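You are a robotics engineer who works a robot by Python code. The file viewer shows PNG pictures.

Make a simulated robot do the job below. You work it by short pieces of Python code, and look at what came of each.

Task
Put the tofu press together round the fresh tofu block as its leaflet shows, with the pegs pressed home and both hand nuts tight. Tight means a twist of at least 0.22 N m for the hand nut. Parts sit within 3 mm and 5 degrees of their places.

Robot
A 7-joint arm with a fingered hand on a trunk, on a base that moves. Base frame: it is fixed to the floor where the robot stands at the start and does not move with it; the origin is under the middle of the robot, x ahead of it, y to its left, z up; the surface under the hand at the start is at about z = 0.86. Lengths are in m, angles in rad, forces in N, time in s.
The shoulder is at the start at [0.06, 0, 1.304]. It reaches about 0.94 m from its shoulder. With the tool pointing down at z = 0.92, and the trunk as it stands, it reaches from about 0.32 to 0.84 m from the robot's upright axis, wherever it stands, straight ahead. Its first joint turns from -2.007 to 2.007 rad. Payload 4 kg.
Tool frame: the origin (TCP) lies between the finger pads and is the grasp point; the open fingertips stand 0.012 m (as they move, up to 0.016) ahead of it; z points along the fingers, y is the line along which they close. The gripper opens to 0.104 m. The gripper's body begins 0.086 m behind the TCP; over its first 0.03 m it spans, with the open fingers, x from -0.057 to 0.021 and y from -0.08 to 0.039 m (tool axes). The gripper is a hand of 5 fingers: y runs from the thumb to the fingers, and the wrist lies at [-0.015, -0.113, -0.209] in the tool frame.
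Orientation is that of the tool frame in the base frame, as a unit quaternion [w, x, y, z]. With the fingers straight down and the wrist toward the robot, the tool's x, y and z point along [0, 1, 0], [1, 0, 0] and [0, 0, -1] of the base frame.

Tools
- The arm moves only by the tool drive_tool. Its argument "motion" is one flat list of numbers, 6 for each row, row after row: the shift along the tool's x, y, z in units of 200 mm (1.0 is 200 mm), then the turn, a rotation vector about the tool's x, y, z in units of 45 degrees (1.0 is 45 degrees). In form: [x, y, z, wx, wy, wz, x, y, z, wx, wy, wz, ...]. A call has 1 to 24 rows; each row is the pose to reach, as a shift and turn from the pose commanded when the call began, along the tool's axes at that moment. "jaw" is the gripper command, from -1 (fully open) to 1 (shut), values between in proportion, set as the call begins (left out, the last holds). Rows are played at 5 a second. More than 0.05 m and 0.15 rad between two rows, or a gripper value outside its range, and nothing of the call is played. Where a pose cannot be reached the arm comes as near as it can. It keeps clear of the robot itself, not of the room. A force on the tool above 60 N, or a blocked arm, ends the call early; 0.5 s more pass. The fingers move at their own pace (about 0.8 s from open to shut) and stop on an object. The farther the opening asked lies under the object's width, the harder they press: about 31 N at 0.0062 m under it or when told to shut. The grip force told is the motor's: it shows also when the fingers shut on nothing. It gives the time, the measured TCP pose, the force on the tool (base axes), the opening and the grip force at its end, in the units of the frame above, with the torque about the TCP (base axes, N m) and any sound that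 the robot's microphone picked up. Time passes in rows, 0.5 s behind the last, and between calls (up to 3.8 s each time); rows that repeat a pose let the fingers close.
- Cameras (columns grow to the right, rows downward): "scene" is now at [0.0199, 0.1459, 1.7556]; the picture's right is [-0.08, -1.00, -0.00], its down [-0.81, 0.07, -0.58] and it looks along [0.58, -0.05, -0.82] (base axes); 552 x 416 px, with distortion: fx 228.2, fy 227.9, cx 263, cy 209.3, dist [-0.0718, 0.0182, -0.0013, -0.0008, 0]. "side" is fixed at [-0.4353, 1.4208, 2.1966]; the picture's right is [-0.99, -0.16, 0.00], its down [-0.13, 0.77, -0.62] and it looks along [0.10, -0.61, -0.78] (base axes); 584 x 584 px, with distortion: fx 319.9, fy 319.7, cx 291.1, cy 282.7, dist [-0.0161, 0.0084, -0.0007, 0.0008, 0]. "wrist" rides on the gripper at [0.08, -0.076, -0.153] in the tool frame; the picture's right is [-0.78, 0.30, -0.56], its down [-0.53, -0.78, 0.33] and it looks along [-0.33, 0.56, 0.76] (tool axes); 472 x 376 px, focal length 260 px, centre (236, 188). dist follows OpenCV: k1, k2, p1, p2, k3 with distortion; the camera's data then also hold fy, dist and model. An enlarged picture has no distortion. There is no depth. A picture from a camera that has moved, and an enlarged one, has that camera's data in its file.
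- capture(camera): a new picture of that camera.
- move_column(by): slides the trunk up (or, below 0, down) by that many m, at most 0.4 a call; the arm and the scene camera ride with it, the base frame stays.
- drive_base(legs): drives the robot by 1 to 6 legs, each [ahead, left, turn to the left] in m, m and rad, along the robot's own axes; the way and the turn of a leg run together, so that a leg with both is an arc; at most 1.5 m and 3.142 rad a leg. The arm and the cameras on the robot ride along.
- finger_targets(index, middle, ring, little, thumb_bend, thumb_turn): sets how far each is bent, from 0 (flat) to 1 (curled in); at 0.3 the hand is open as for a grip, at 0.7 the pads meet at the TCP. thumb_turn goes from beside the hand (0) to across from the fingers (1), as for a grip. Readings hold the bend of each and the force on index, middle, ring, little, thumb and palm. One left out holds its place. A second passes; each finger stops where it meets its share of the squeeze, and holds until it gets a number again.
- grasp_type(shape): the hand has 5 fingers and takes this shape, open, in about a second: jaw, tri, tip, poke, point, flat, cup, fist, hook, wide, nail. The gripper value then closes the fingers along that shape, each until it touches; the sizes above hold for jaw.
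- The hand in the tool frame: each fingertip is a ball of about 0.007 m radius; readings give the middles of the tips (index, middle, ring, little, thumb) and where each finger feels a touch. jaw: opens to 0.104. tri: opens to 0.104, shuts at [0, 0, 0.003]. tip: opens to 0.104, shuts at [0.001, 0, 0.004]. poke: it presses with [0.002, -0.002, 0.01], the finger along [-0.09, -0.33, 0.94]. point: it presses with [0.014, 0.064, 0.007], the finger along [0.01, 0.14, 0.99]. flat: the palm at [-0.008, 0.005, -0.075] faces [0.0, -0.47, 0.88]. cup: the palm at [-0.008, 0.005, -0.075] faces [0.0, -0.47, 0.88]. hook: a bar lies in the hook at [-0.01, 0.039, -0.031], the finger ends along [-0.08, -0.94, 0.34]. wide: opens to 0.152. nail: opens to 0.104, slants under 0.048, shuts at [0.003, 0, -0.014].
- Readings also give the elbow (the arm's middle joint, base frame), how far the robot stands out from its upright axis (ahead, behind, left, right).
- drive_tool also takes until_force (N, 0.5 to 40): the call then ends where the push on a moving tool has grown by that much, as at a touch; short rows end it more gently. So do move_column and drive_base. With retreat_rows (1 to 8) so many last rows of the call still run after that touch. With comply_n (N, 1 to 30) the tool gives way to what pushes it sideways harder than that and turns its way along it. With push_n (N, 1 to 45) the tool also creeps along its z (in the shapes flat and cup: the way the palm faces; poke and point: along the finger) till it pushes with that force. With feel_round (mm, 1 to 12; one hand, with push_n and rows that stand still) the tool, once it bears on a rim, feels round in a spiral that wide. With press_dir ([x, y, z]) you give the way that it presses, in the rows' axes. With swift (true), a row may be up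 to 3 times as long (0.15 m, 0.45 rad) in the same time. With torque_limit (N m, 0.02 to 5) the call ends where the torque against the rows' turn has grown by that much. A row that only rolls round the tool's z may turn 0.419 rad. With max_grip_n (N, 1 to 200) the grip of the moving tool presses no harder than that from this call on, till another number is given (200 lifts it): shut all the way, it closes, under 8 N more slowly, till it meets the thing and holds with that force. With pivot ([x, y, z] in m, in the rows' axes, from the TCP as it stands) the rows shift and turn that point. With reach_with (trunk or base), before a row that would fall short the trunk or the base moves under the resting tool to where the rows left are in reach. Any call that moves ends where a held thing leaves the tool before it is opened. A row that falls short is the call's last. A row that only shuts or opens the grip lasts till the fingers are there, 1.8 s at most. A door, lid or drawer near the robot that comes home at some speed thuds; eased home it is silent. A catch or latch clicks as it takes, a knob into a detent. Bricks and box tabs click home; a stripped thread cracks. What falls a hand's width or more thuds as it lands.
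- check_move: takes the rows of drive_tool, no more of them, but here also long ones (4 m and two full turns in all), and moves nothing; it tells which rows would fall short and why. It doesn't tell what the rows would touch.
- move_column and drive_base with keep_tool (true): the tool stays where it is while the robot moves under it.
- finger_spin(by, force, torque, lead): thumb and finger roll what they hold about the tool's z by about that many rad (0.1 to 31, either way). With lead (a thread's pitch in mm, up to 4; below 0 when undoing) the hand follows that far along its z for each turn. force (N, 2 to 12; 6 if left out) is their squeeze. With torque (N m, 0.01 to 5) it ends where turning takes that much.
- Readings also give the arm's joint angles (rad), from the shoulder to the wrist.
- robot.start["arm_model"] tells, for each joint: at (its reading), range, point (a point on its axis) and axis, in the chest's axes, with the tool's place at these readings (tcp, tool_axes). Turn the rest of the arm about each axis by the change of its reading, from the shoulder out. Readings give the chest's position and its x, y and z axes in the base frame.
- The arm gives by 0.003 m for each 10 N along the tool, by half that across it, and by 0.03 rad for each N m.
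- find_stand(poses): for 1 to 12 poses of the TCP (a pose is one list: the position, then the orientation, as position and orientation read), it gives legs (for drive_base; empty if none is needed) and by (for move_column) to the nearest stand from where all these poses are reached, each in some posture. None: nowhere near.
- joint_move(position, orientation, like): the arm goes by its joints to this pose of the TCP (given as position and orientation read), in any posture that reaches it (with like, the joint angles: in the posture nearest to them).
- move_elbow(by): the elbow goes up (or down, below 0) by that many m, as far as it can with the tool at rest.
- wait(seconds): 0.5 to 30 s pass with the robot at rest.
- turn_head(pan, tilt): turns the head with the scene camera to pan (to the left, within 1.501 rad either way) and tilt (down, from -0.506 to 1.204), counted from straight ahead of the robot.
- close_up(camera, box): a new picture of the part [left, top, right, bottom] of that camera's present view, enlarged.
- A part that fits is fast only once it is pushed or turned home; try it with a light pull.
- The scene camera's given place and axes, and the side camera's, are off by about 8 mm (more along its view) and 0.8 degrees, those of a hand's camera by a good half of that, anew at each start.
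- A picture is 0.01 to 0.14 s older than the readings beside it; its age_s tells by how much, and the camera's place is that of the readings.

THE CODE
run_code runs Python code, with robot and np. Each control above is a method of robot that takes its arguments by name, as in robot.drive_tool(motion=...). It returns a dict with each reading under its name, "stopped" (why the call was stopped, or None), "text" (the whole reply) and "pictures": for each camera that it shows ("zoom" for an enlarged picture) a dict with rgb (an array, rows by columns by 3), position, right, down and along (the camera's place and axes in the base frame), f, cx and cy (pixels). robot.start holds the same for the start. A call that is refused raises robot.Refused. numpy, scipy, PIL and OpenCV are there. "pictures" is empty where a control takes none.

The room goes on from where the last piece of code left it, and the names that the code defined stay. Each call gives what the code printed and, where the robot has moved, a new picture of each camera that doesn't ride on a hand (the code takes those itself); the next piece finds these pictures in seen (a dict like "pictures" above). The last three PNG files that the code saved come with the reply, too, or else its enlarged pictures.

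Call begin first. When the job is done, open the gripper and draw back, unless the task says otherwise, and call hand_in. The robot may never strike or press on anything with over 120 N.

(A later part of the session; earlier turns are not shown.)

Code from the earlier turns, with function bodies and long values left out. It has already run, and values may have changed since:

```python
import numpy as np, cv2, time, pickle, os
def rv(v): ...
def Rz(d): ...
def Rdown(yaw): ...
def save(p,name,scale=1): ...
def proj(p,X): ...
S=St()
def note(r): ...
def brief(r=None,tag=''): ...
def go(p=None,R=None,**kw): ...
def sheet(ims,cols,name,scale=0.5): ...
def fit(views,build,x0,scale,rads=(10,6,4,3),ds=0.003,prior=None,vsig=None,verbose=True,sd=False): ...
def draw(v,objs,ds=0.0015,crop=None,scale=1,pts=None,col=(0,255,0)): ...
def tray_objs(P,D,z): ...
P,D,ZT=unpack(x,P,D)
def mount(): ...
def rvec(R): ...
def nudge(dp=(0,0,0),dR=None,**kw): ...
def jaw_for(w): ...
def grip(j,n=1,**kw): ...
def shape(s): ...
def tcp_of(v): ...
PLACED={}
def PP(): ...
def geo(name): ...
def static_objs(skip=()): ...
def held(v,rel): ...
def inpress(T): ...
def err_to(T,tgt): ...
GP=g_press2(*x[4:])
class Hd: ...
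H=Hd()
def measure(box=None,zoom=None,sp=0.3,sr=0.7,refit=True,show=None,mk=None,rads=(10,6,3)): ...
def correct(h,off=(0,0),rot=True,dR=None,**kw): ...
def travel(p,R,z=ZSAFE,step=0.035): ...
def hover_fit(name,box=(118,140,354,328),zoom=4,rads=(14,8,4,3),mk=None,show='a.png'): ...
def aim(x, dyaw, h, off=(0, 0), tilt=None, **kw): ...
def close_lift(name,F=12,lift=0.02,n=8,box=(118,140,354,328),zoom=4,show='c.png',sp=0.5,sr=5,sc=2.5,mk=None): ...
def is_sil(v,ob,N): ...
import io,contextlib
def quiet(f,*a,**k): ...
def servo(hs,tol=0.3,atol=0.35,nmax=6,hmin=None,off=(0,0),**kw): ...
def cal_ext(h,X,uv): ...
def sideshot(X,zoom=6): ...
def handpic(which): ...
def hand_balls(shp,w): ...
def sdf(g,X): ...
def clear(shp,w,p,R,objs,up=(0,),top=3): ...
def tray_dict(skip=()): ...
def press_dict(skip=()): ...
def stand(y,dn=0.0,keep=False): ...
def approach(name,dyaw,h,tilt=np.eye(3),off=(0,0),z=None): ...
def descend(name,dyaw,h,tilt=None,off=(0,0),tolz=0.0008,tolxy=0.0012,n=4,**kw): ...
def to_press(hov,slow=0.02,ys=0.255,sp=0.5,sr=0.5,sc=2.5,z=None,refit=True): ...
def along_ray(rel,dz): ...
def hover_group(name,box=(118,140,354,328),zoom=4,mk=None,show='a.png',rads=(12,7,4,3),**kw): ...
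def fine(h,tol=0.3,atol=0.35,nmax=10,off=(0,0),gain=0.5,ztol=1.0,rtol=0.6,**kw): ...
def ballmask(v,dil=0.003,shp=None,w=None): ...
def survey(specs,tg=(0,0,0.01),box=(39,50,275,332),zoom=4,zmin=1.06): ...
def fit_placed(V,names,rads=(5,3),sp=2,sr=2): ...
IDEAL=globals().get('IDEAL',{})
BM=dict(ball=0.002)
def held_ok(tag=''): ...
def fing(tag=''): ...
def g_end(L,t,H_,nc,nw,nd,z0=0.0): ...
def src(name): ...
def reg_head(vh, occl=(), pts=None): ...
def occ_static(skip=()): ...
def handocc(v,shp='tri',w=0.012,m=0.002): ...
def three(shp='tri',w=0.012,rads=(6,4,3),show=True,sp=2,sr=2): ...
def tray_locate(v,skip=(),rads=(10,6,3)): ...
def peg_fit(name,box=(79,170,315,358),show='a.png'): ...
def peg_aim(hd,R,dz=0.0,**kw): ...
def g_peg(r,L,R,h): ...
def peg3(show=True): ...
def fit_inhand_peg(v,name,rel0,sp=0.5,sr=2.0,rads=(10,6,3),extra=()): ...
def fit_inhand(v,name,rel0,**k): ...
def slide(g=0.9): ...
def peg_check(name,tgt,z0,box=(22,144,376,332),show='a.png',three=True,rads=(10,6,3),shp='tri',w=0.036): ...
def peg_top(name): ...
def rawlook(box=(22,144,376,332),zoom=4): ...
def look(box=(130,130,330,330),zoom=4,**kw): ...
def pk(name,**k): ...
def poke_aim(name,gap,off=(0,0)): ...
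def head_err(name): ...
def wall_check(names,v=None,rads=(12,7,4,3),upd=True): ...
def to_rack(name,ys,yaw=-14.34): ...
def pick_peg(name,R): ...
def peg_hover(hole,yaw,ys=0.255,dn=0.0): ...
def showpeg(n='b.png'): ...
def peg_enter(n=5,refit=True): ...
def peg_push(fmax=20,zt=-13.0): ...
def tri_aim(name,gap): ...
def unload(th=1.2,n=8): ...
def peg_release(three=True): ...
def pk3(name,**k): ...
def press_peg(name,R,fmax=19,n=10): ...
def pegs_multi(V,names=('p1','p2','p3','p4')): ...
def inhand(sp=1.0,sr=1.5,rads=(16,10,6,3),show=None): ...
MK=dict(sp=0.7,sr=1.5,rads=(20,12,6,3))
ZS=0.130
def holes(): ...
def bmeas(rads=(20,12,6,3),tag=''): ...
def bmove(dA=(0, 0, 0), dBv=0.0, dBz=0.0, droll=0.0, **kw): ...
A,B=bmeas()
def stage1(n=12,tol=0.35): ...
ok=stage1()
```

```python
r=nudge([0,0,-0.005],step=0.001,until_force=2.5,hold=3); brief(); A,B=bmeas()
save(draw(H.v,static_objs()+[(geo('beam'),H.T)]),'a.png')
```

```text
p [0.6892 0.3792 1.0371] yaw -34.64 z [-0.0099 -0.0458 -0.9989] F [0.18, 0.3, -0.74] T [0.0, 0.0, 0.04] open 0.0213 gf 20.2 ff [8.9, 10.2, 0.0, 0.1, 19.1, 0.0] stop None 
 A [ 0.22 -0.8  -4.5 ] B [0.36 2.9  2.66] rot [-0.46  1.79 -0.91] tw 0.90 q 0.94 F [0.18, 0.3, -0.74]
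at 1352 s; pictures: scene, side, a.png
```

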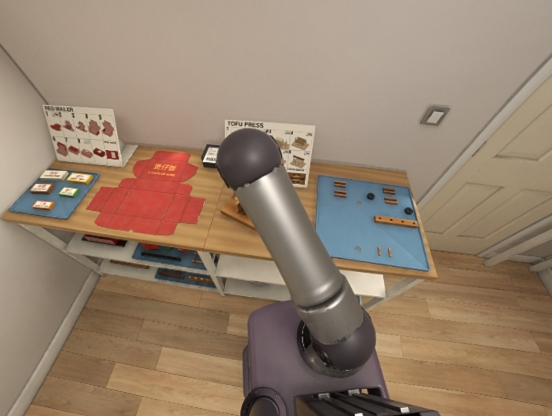

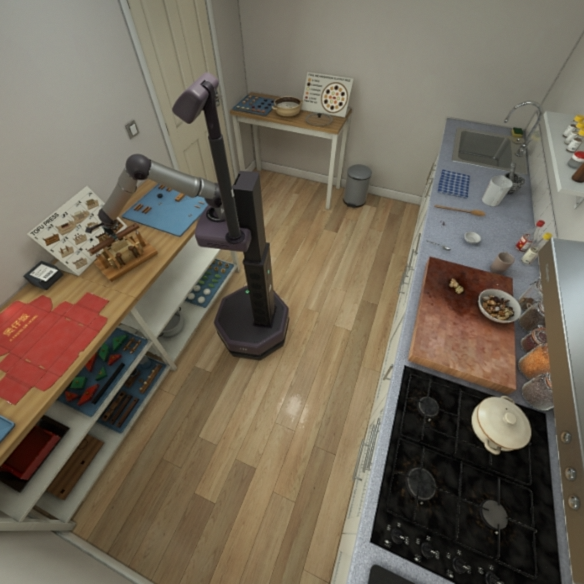

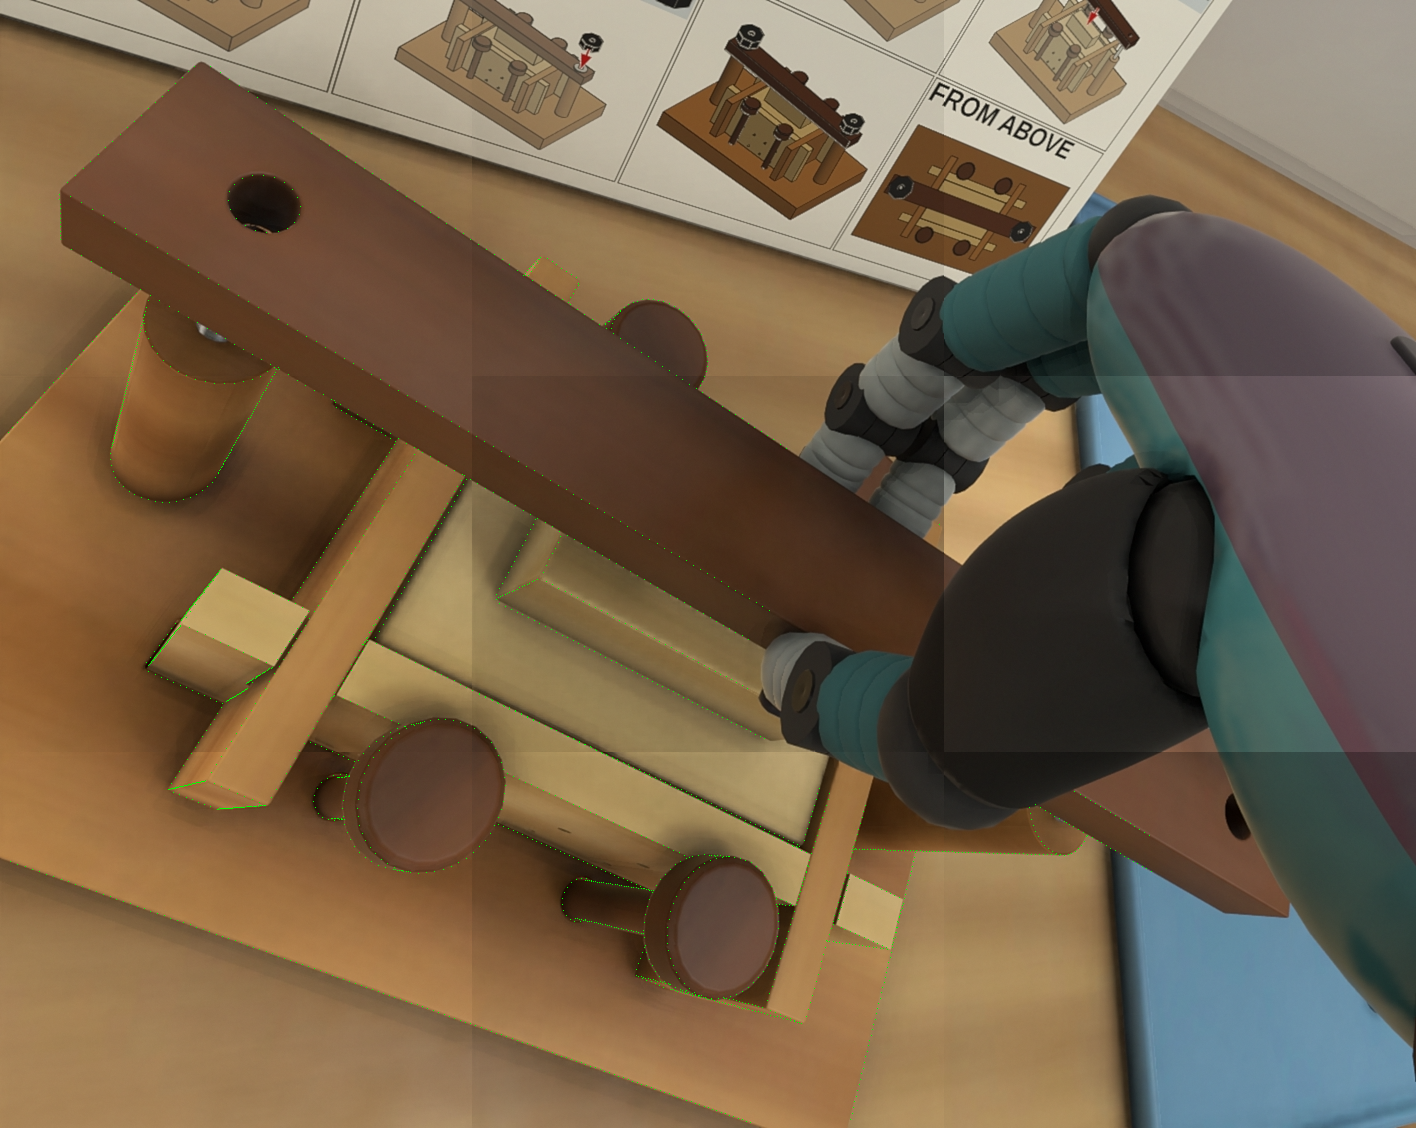

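```python
def stage2(n=12,tol=0.45):
    A,B=holes()
    for i in range(n):
        if np.abs(B[:2]).max()<tol: return True
        g=lambda e:-e*(0.75 if abs(e)>2 else 0.55)
        dz=g(B[2]-2.0) if abs(B[2]-2.0)>1 else 0
        bmove([g(B[0]),0.5*g(A[1]),g(A[2]+4.5) if abs(A[2]+4.5)>1.2 else 0],g(B[1]),dz); A,B=bmeas()
    return False
ok=stage2(); print(ok)
if ok:
    A,B=holes(); r=bmove([0,0,-2.5],0,-B[2]-4.0,step=0.001,astep=0.003,until_force=2.5,hold=3); brief(); A,B=bmeas()
save(draw(H.v,static_objs()+[(geo('beam'),H.T)]),'a.png')
```

```text
A [ 0.1  -1.29 -5.26] B [0.32 1.81 4.36] rot [-0.59  2.4  -0.76] tw 0.56 q 0.95 F [0.4, -0.2, -0.6]
 A [-0.64 -1.26 -5.  ] B [-0.44  0.19  4.33] rot [-0.58  2.32 -0.35] tw 0.17 q 0.95 F [-0.5, 0.0, -0.7]
True
 p [0.691  0.3768 1.0308] yaw -34.04 z [ 0.0042 -0.0249 -0.9997] F [0.53, 1.29, -0.56] T [-0.02, -0.03, -0.01] open 0.0214 gf 20.2 ff [9.4, 10.1, 0.0, 0.0, 19.7, 0.0] stop None 
 A [-0.63 -1.15 -7.25] B [-0.61  0.79 -5.36] rot [-0.56  0.47 -0.48] tw 0.32 q 0.94 F [0.53, 1.29, -0.56]
at 1356 s; pictures: scene, side, a.png
```

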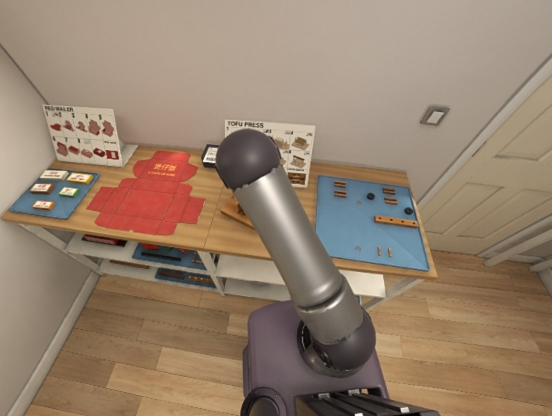

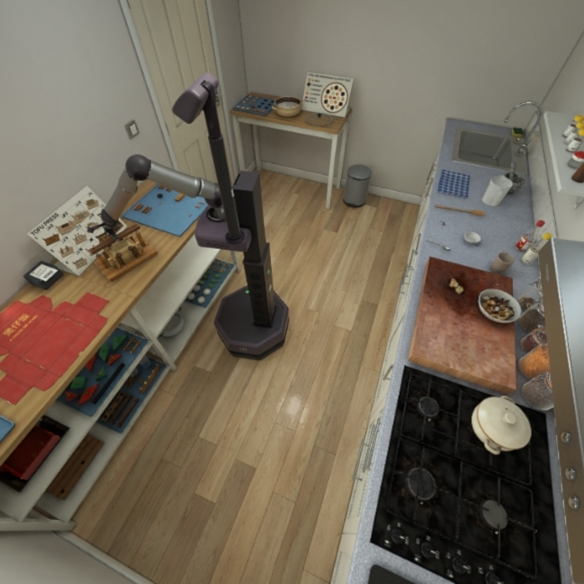

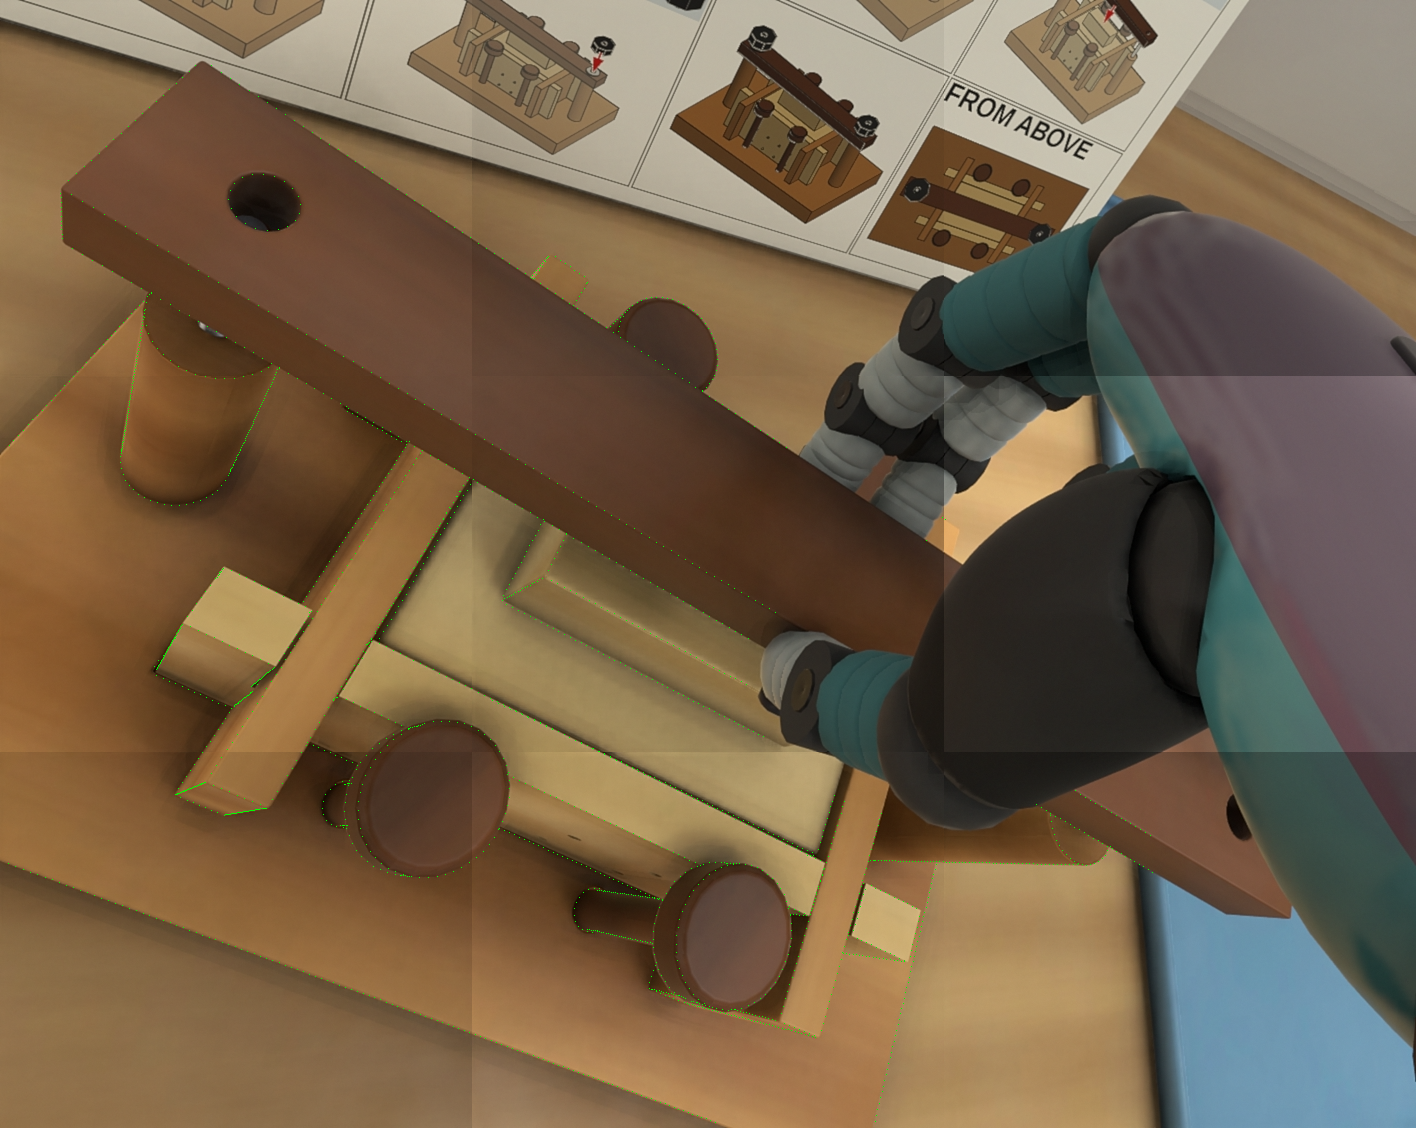

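```python
r=bmove([0.5,0.8,-11],-0.5,-11-1.5,0.3,step=0.002,astep=0.003,until_force=4,hold=3); brief(); A,B=bmeas()
if not r['stopped']:
    r=bmove([-0.5*A[0],-0.5*A[1],-32.5-A[2]],-0.5*B[1],-32.5-B[2],step=0.002,astep=0.003,until_force=4,hold=3); brief(); A,B=bmeas()
save(draw(H.v,static_objs()+[(geo('beam'),H.T)]),'a.png')
```

```text
p [0.6896 0.3769 1.0203] yaw -33.53 z [ 0.005  -0.0178 -0.9998] F [1.4, 1.47, -0.04] T [0.0, -0.01, -0.02] open 0.021 gf 19.7 ff [9.0, 9.5, 0.0, 0.1, 18.6, 0.0] stop None 
 A [ -0.66   0.6  -17.47] B [ -0.65   0.13 -16.97] rot [-0.61  0.12  0.12] tw 0.31 q 0.97 F [1.4, 1.47, -0.04]
 p [0.6905 0.3778 1.0047] yaw -33.69 z [ 0.0047 -0.0088 -1.    ] F [0.29, -0.21, -0.83] T [0.01, 0.0, -0.05] open 0.0206 gf 20.0 ff [9.3, 9.1, 0.0, 0.0, 18.3, 0.1] stop None 
 A [  0.91   0.72 -31.6 ] B [  0.94  -0.83 -35.05] rot [ 0.02 -0.86  0.39] tw 0.84 q 0.96 F [0.29, -0.21, -0.83]
at 1360 s; pictures: scene, side, a.png
```

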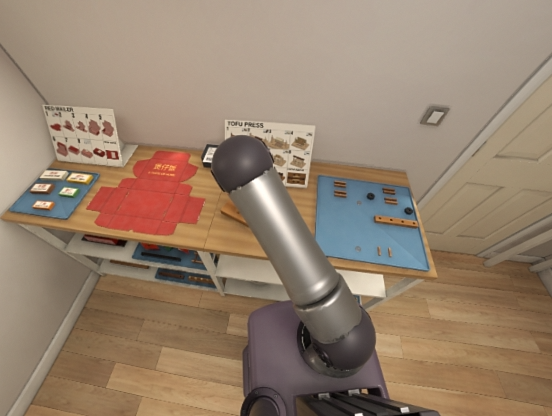

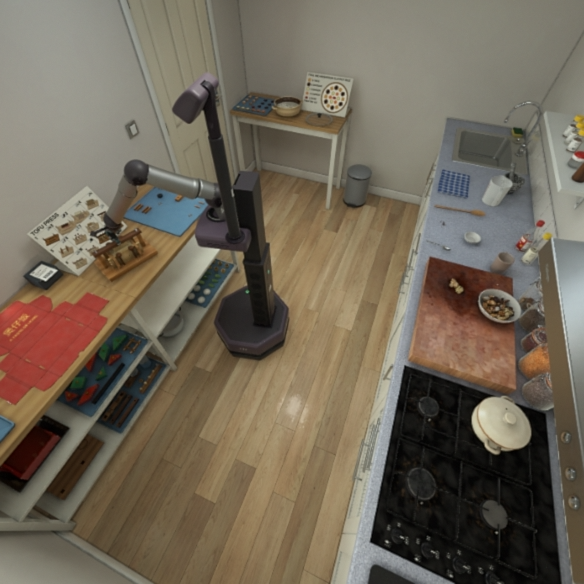

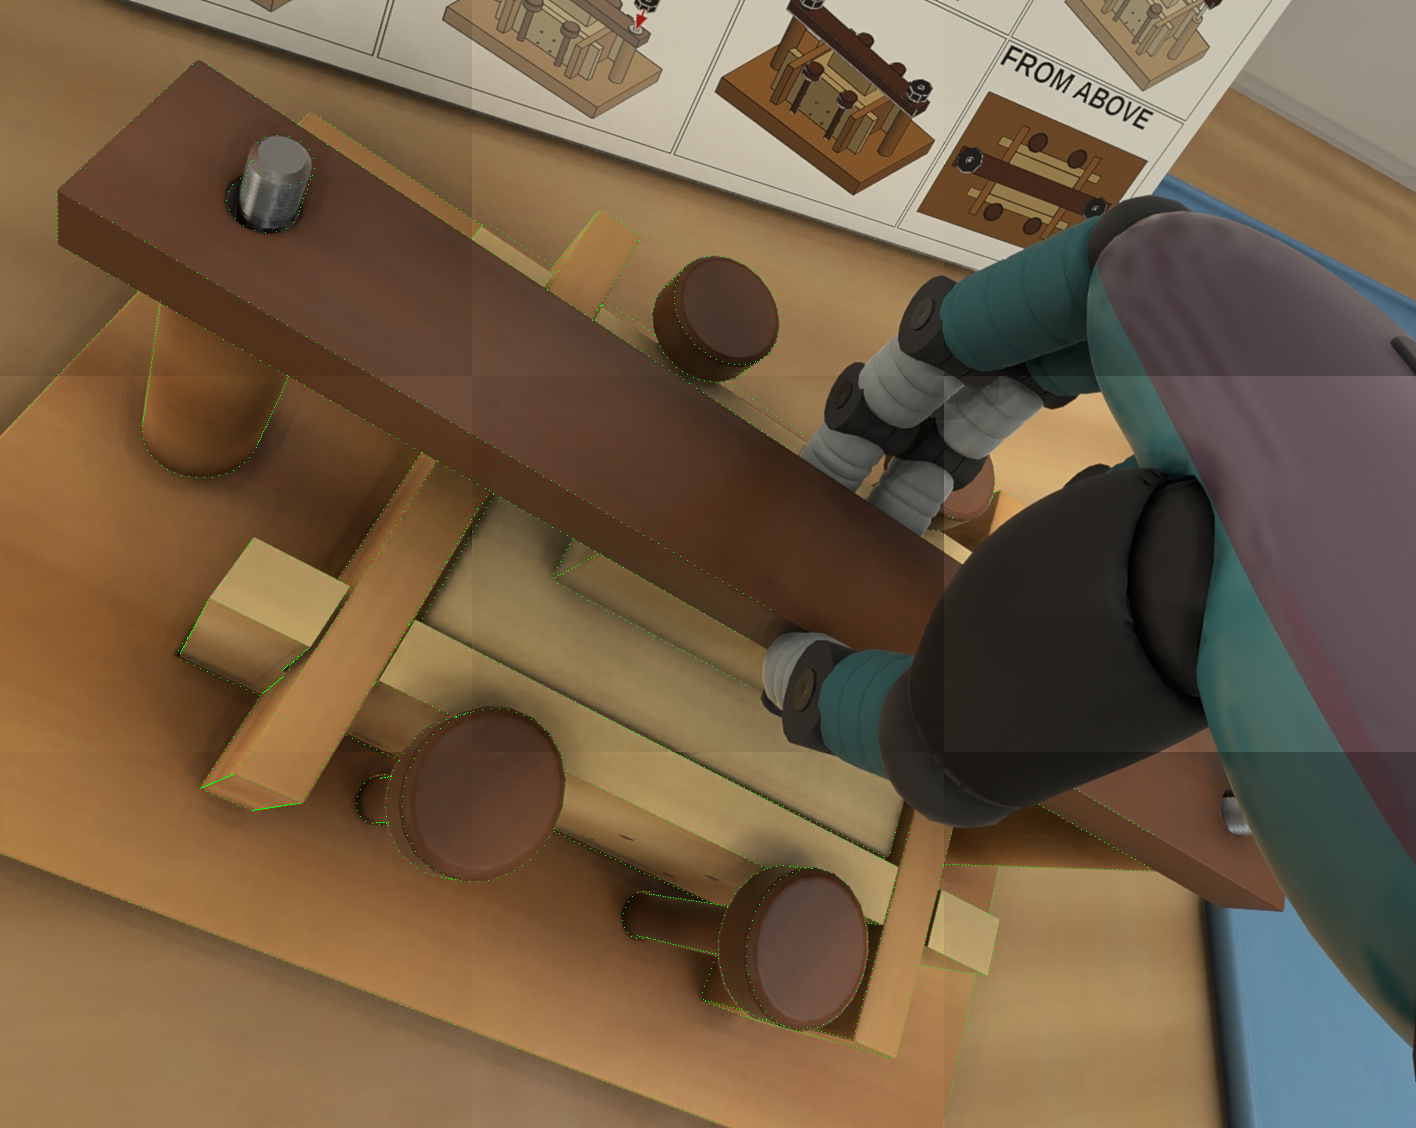

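```python
r=bmove([-0.5,-0.3,-3.3],0.4,-0.3,step=0.001,astep=0.003,until_force=2.5,hold=3); brief(); A,B=bmeas()
r=grip(jaw_for(0.044),n=4); brief()
r=nudge([0,0,0.03],step=0.006,until_force=4); brief(); assert not r['stopped']
go([S.cp[0],S.cp[1],1.11],step=0.03)
PLACED['beam']=(np.array([0,0,0.0945]),np.eye(3)); IDEAL['beam']=PLACED['beam']
V=survey([(-35,0,0,0.36),(10,-5,-15,0.38),(50,0,0,0.36)],(0.0,0,0.07),box=(22,50,376,332))
V,out=fit_placed(V,['beam','lid'],rads=(8,5,3)); PLACED.update(out)
sheet([draw(v,static_objs()) for v in V],2,'a.png',0.65)
```

```text
p [0.6917 0.3774 1.0024] yaw -33.53 z [ 0.0042 -0.0205 -0.9998] F [-0.55, -0.01, -1.04] T [0.01, 0.04, -0.02] open 0.0212 gf 19.4 ff [10.2, 8.9, 0.0, 0.1, 19.4, 0.0] stop None 
 A [  0.09   0.13 -34.32] B [  0.09  -0.91 -35.17] rot [-0.06 -0.21  0.26] tw 0.20 q 0.97 F [-0.55, -0.01, -1.04]
 p [0.6918 0.3769 1.0023] yaw -33.53 z [ 0.0042 -0.0205 -0.9998] F [0.01, 0.07, -0.52] T [0.01, 0.01, -0.02] open 0.0441 gf 0.0 ff [0.0, 0.0, 0.1, 0.0, 0.0, 0.1] stop None 
 p [0.6906 0.3757 1.0326] yaw -33.53 z [ 0.0042 -0.0205 -0.9998] F [0.7, -0.6, 1.7] T [0.01, 0.0, -0.01] open 0.0441 gf 0.1 ff [0.1, 0.1, 0.0, 0.0, 0.1, 0.0] stop None 
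  beam mm [-0.82 -0.18  0.1 ] deg [-0.17 -0.06  0.36] sd [0.03 0.02 0.04 0.05 0.06 0.01]
  lid mm [-1.14  0.29  2.67] deg [-1.24  1.36  0.01] sd [0.04 0.04 0.13 0.17 0.19 0.04]
at 1374 s; pictures: scene, side, a.png
```

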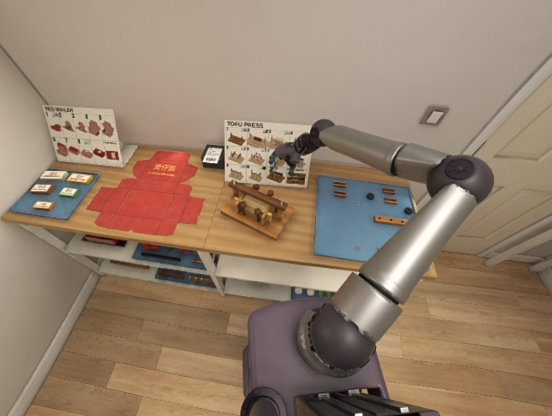

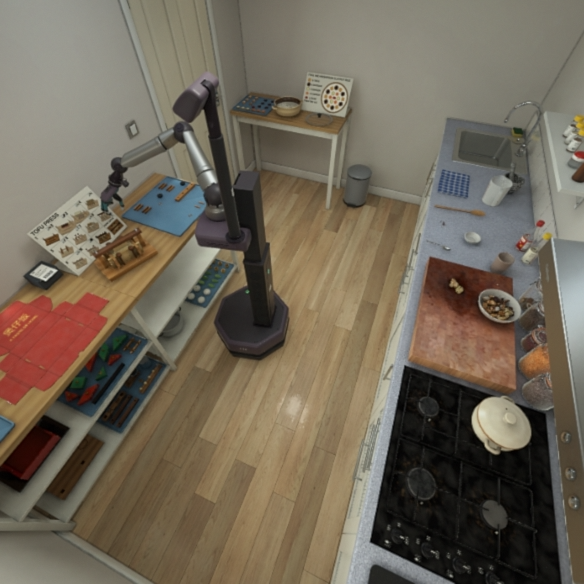

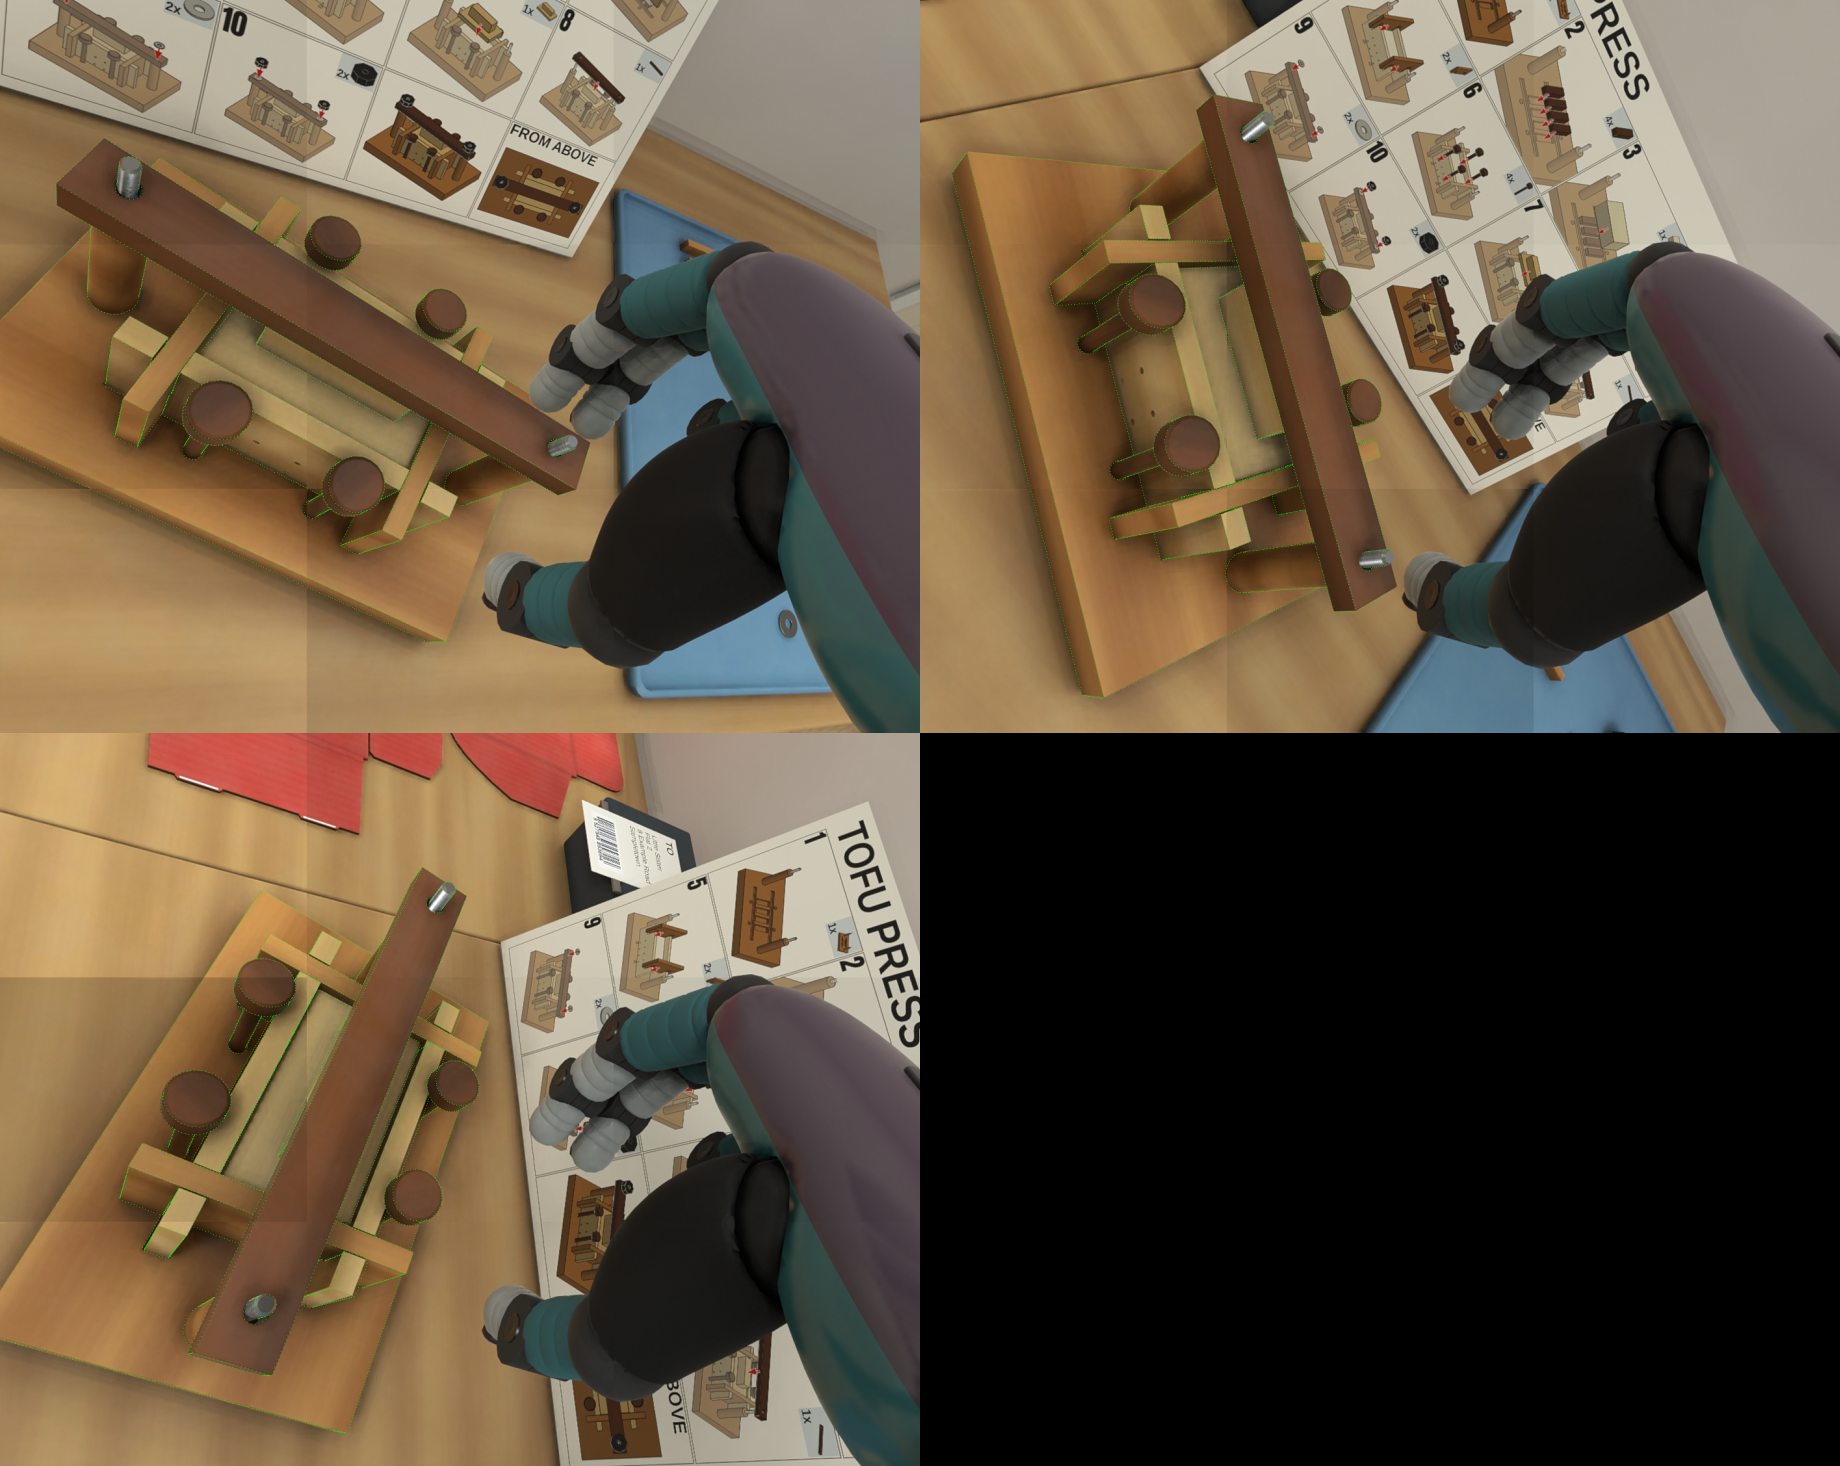

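```python
PLACED['lid']=(np.array([-0.00027,-0.00015,0.0543]),Rz(0.67))
go([0.62,0.24,1.16],Rdown(0),step=0.035)
r=note(robot.move_elbow(by=0.15)); print(r['joint angles'],r['elbow'])
stand(0.02)
R=Rdown(-5); p=np.array([P['w1'][0],P['w1'][1],ZT+0.06]); travel(p,R,1.10); go(p,R,hold=1,step=0.02); print(S.last['joint angles'])
r=shape('nail'); ims=[]
for w in (0.06,0.044,0.034,0.028,0.022):
    r=grip(jaw_for(w),n=4); print(w,r['opening'],r['bend'],np.array(r['fingertips'])*1000)
    v=rawlook((140,144,376,332),4); t,Rt=tcp_of(v); ims.append(draw(v,tray_objs(P,D,ZT),pts=t+np.array(r['fingertips'])@Rt.T))
sheet(ims[1:],2,'a.png',1.0)
```

```text
[0.314, 0.377, 0.284, 1.936, -0.25, 0.202, 0.143] [0.2434, 0.2147, 1.6011]
  base at [0.0022, 0.023, 1.2768]
[0.199, 0.929, -0.01, 2.159, -0.141, -0.595, 0.03]
0.06 0.06 [0.51, 0.93, 0.95, 0.96, 0.38, 1.0] [[ -0.1  36.8  -5.7]
 [ -8.9  -4.3 -46.9]
 [-25.2  -7.6 -56.1]
 [-37.2  -7.8 -62.3]
 [ -0.3 -37.9  -5.1]]
0.044 0.0443 [0.62, 0.93, 0.95, 0.96, 0.4, 1.0] [[  1.5  29.5 -13.6]
 [ -8.9  -4.3 -46.9]
 [-25.2  -7.6 -56.1]
 [-37.2  -7.8 -62.3]
 [  1.1 -29.9 -15.3]]
0.034 0.0335 [0.68, 0.93, 0.95, 0.96, 0.49, 1.0] [[  2.9  23.7 -14.6]
 [ -8.9  -4.3 -46.9]
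 [-25.4  -6.8 -55.5]
 [-35.6  -8.5 -61.7]
 [  1.4 -25.1 -15.7]]
0.028 0.0269 [0.71, 0.93, 0.95, 0.96, 0.5, 1.0] [[  2.4  21.  -12.6]
 [ -9.2  -3.7 -47.5]
 [-24.9  -6.7 -56.4]
 [-35.6  -8.5 -61.7]
 [  2.1 -21.  -15.2]]
0.022 0.0218 [0.72, 0.93, 0.95, 0.96, 0.5, 1.0] [[  3.1  17.9 -13.1]
 [ -8.8  -3.6 -47.1]
 [-24.7  -6.9 -55.4]
 [-35.6  -8.5 -61.7]
 [  2.  -19.2 -14.9]]
at 1392 s; pictures: scene, side, a.png
```

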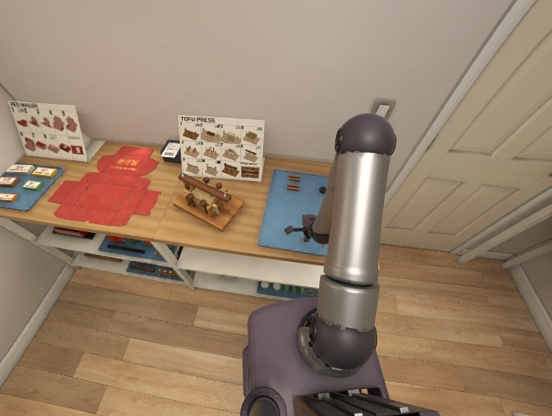

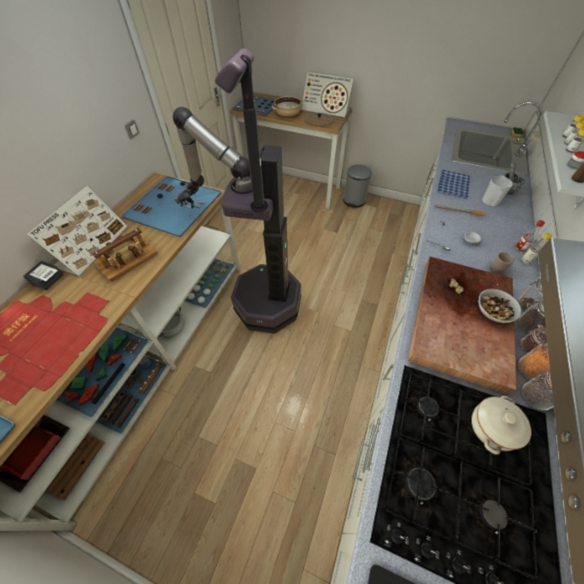

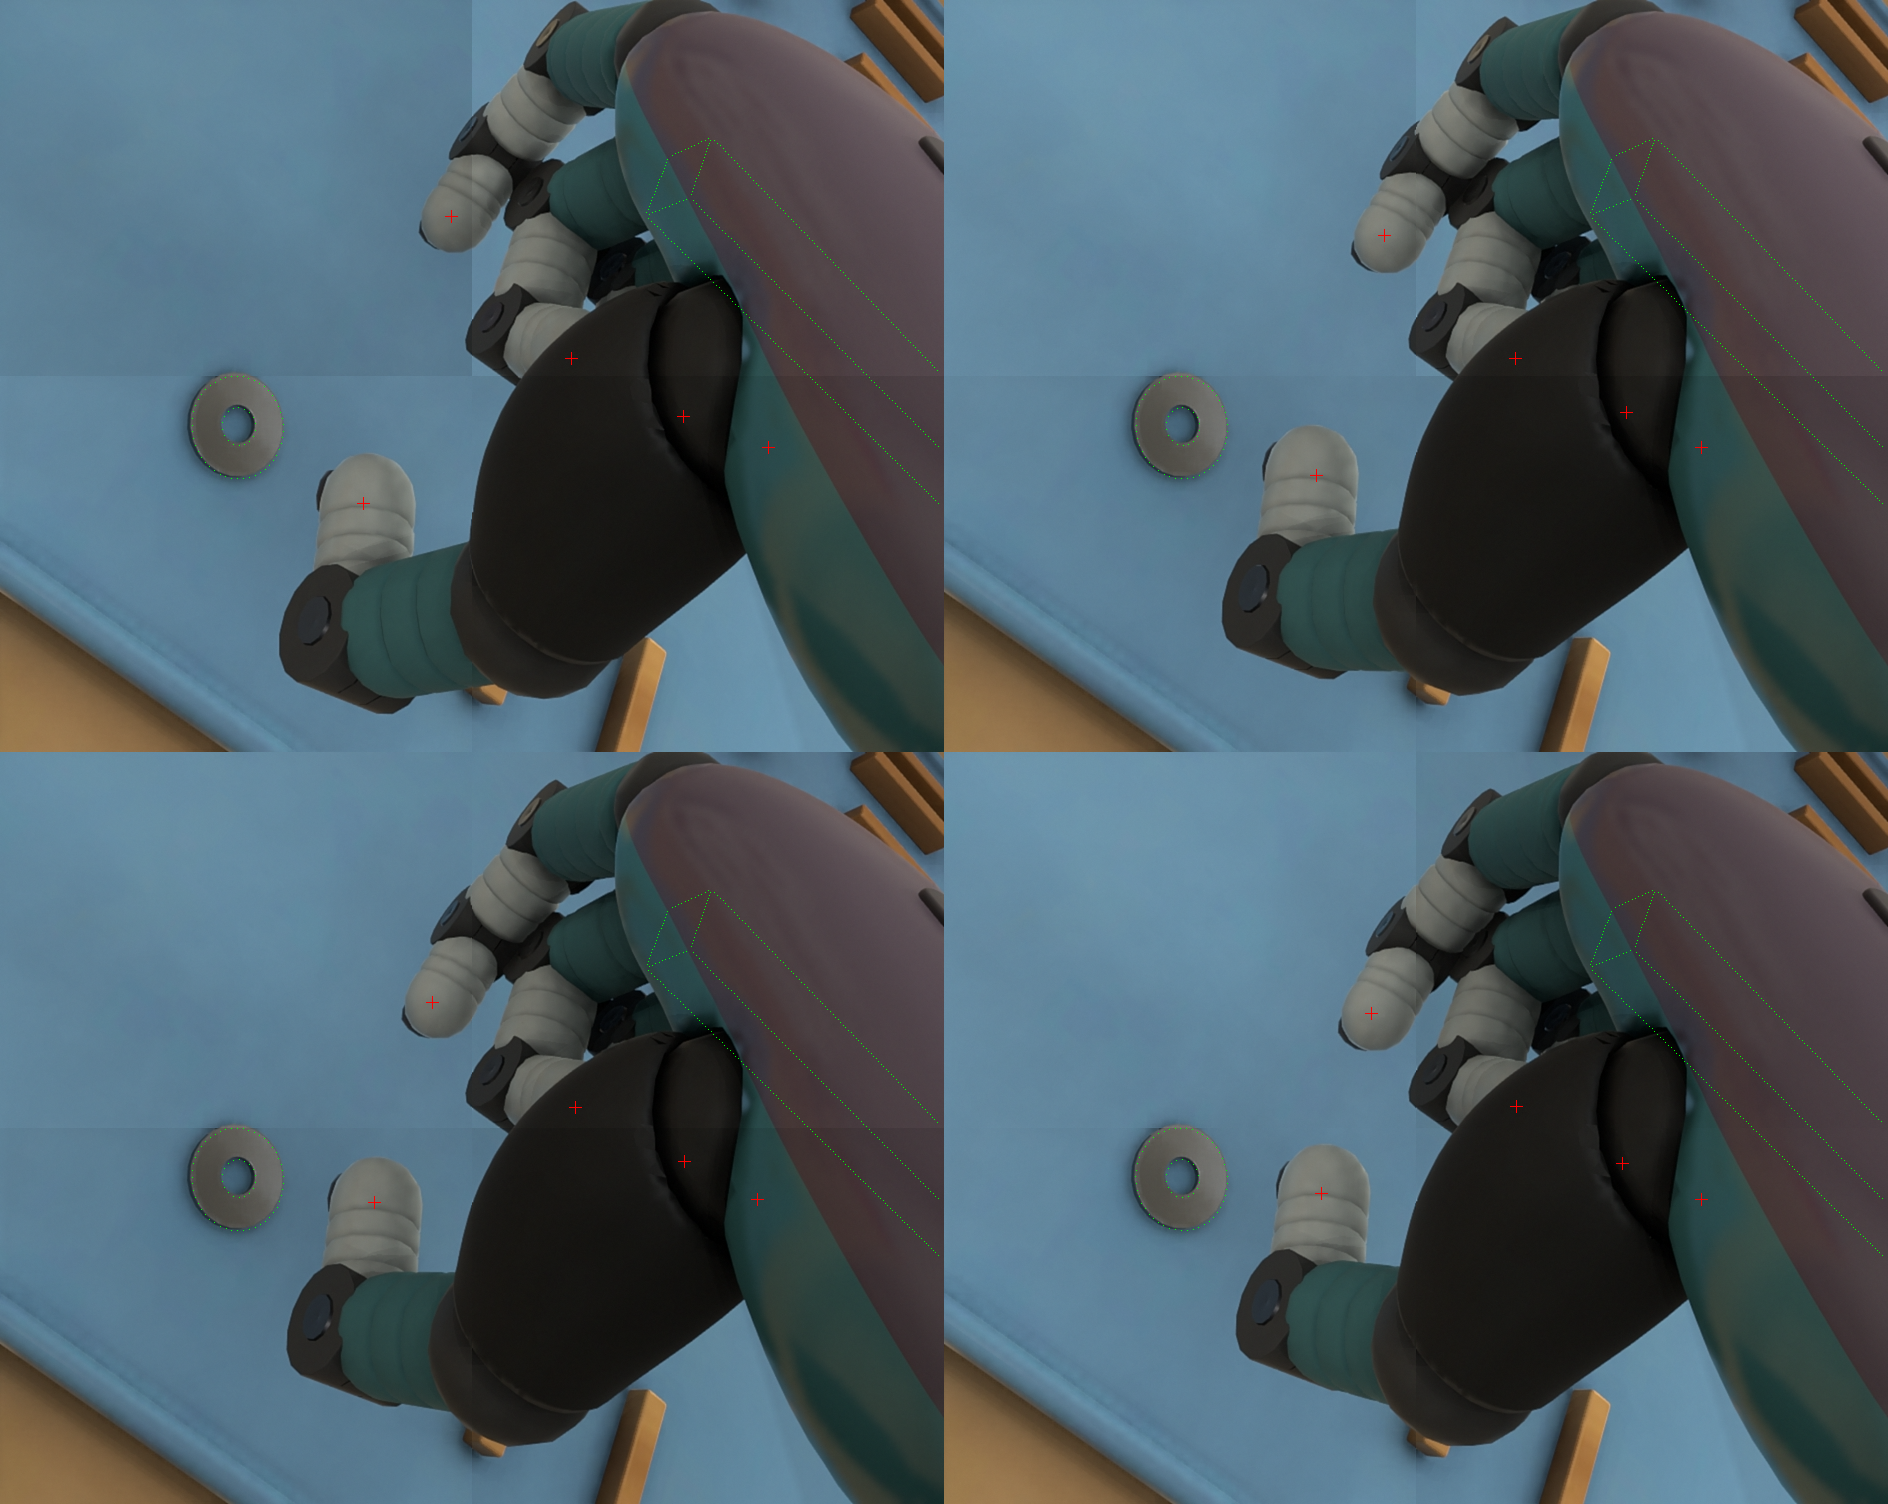

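```python
NAIL=np.array([(425,190),(430,150),(455,115),(500,60),(560,0),(560,-600),(1500,-600),(1500,1000),(900,1000),(820,752),(745,560),(600,695),(520,700),(470,690),(400,715),(285,680),(275,600),(290,530),(318,480),(420,470),(450,460),(470,400),(458,340),(465,290),(480,250),(440,215)],float)
def nailmask(v,m=0.0015):
    Pp=(NAIL-[383.5,175.5])/1041*v['f']+[v['cx'],v['cy']]; mk=np.zeros(v['rgb'].shape[:2],np.uint8); cv2.fillPoly(mk,[Pp.round().astype(np.int32)],1)
    t,Rt=tcp_of(v); F=np.array(S.last['fingertips'])
    for k,dv in ((0,(0,0.016,-0.012)),(4,(0,-0.02,-0.006))):
        for s in np.linspace(0,1,5):
            c=t+Rt@(F[k]+np.array(dv)*s); d=(c-v['position'])@np.array(v['along']); u=proj(v,c)[0]; cv2.circle(mk,(int(u[0]),int(u[1])),int((0.0075+m+0.002*s)*v['f']/d),1,-1)
    return mk>0
look1=look
def look(box=(130,130,330,330),zoom=4,**kw):
    if S.last['shape']=='nail':
        v=rawlook(box,zoom); v['mask']=nailmask(v); return v
    return look1(box,zoom,**kw)
def washer_fit(name,box=(140,190,258,284),zoom=4,show='a.png'):
    v=look(box,zoom); g=geo(name); x0=np.array([P[name][0],P[name][1],ZT])
    x,_=fit([v],lambda x:[(g,(x.copy(),np.eye(3)))],x0,[0.001]*3,rads=(20,12,6,3),ds=0.0007,prior=[20,20,0.5]); t,Rt=tcp_of(v); H.v=v; H.x=x
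    print('  washer',x.round(4),'in tool',(Rt.T@(x-t)*1000).round(2))
    if show:
        im=draw(v,[(g,(x,np.eye(3)))],scale=2); mk=cv2.resize(v['mask'].astype(np.uint8),None,fx=2,fy=2,interpolation=0)>0; im[mk]=(im[mk]*0.8).astype(np.uint8); save(im,show)
    return x
NM=np.array([0.0023,-0.0007,-0.006])
def washer_aim(x,gap,R):
    t,Rt=tcp_of(H.v); return nudge(x+[0,0,gap]-R@NM-t,R@Rt.T,step=0.005,hold=1)
grip(jaw_for(0.036),n=4); R=Rdown(-5)
x=washer_fit('w1',box=(160,200,278,294)); washer_aim(x,0.015,R)
x=washer_fit('w1',box=(170,190,288,284)); washer_aim(x,0.005,R)
x=washer_fit('w1',box=(180,185,298,279)); brief(); fing()
```

```text
fit: n 143 median px 0.33 in 1px 0.92
  washer [ 0.4683 -0.0314  0.8669] in tool [-0.6  -2.82 58.96]
  fit: n 143 median px 0.29 in 1px 1.00
  washer [ 0.4678 -0.032   0.8675] in tool [ 2.87 -0.34  8.26]
  fit: n 143 median px 0.18 in 1px 0.98
  washer [ 0.4681 -0.0313  0.8673] in tool [ 1.52 -1.04 -1.98]
 p [ 0.4682 -0.0337  0.867 ] yaw -5.43 z [-0.0043 -0.0012 -1.    ] F [-0.3, 0.8, -0.7] T [-0.02, 0.02, 0.01] open 0.0359 gf 0.1 ff [0.1, 0.0, 0.0, 0.0, 0.1, 0.0] stop None 
 t 1396.9 open 0.0359 gf 0.1 [0.1, 0.0, 0.0, 0.0, 0.1, 0.0] [  1.9  25.4 -13.4] [ -8.8  -3.6 -47.1] [  2.  -26.3 -14.5]
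at 1397 s; pictures: scene, side, a.png
```

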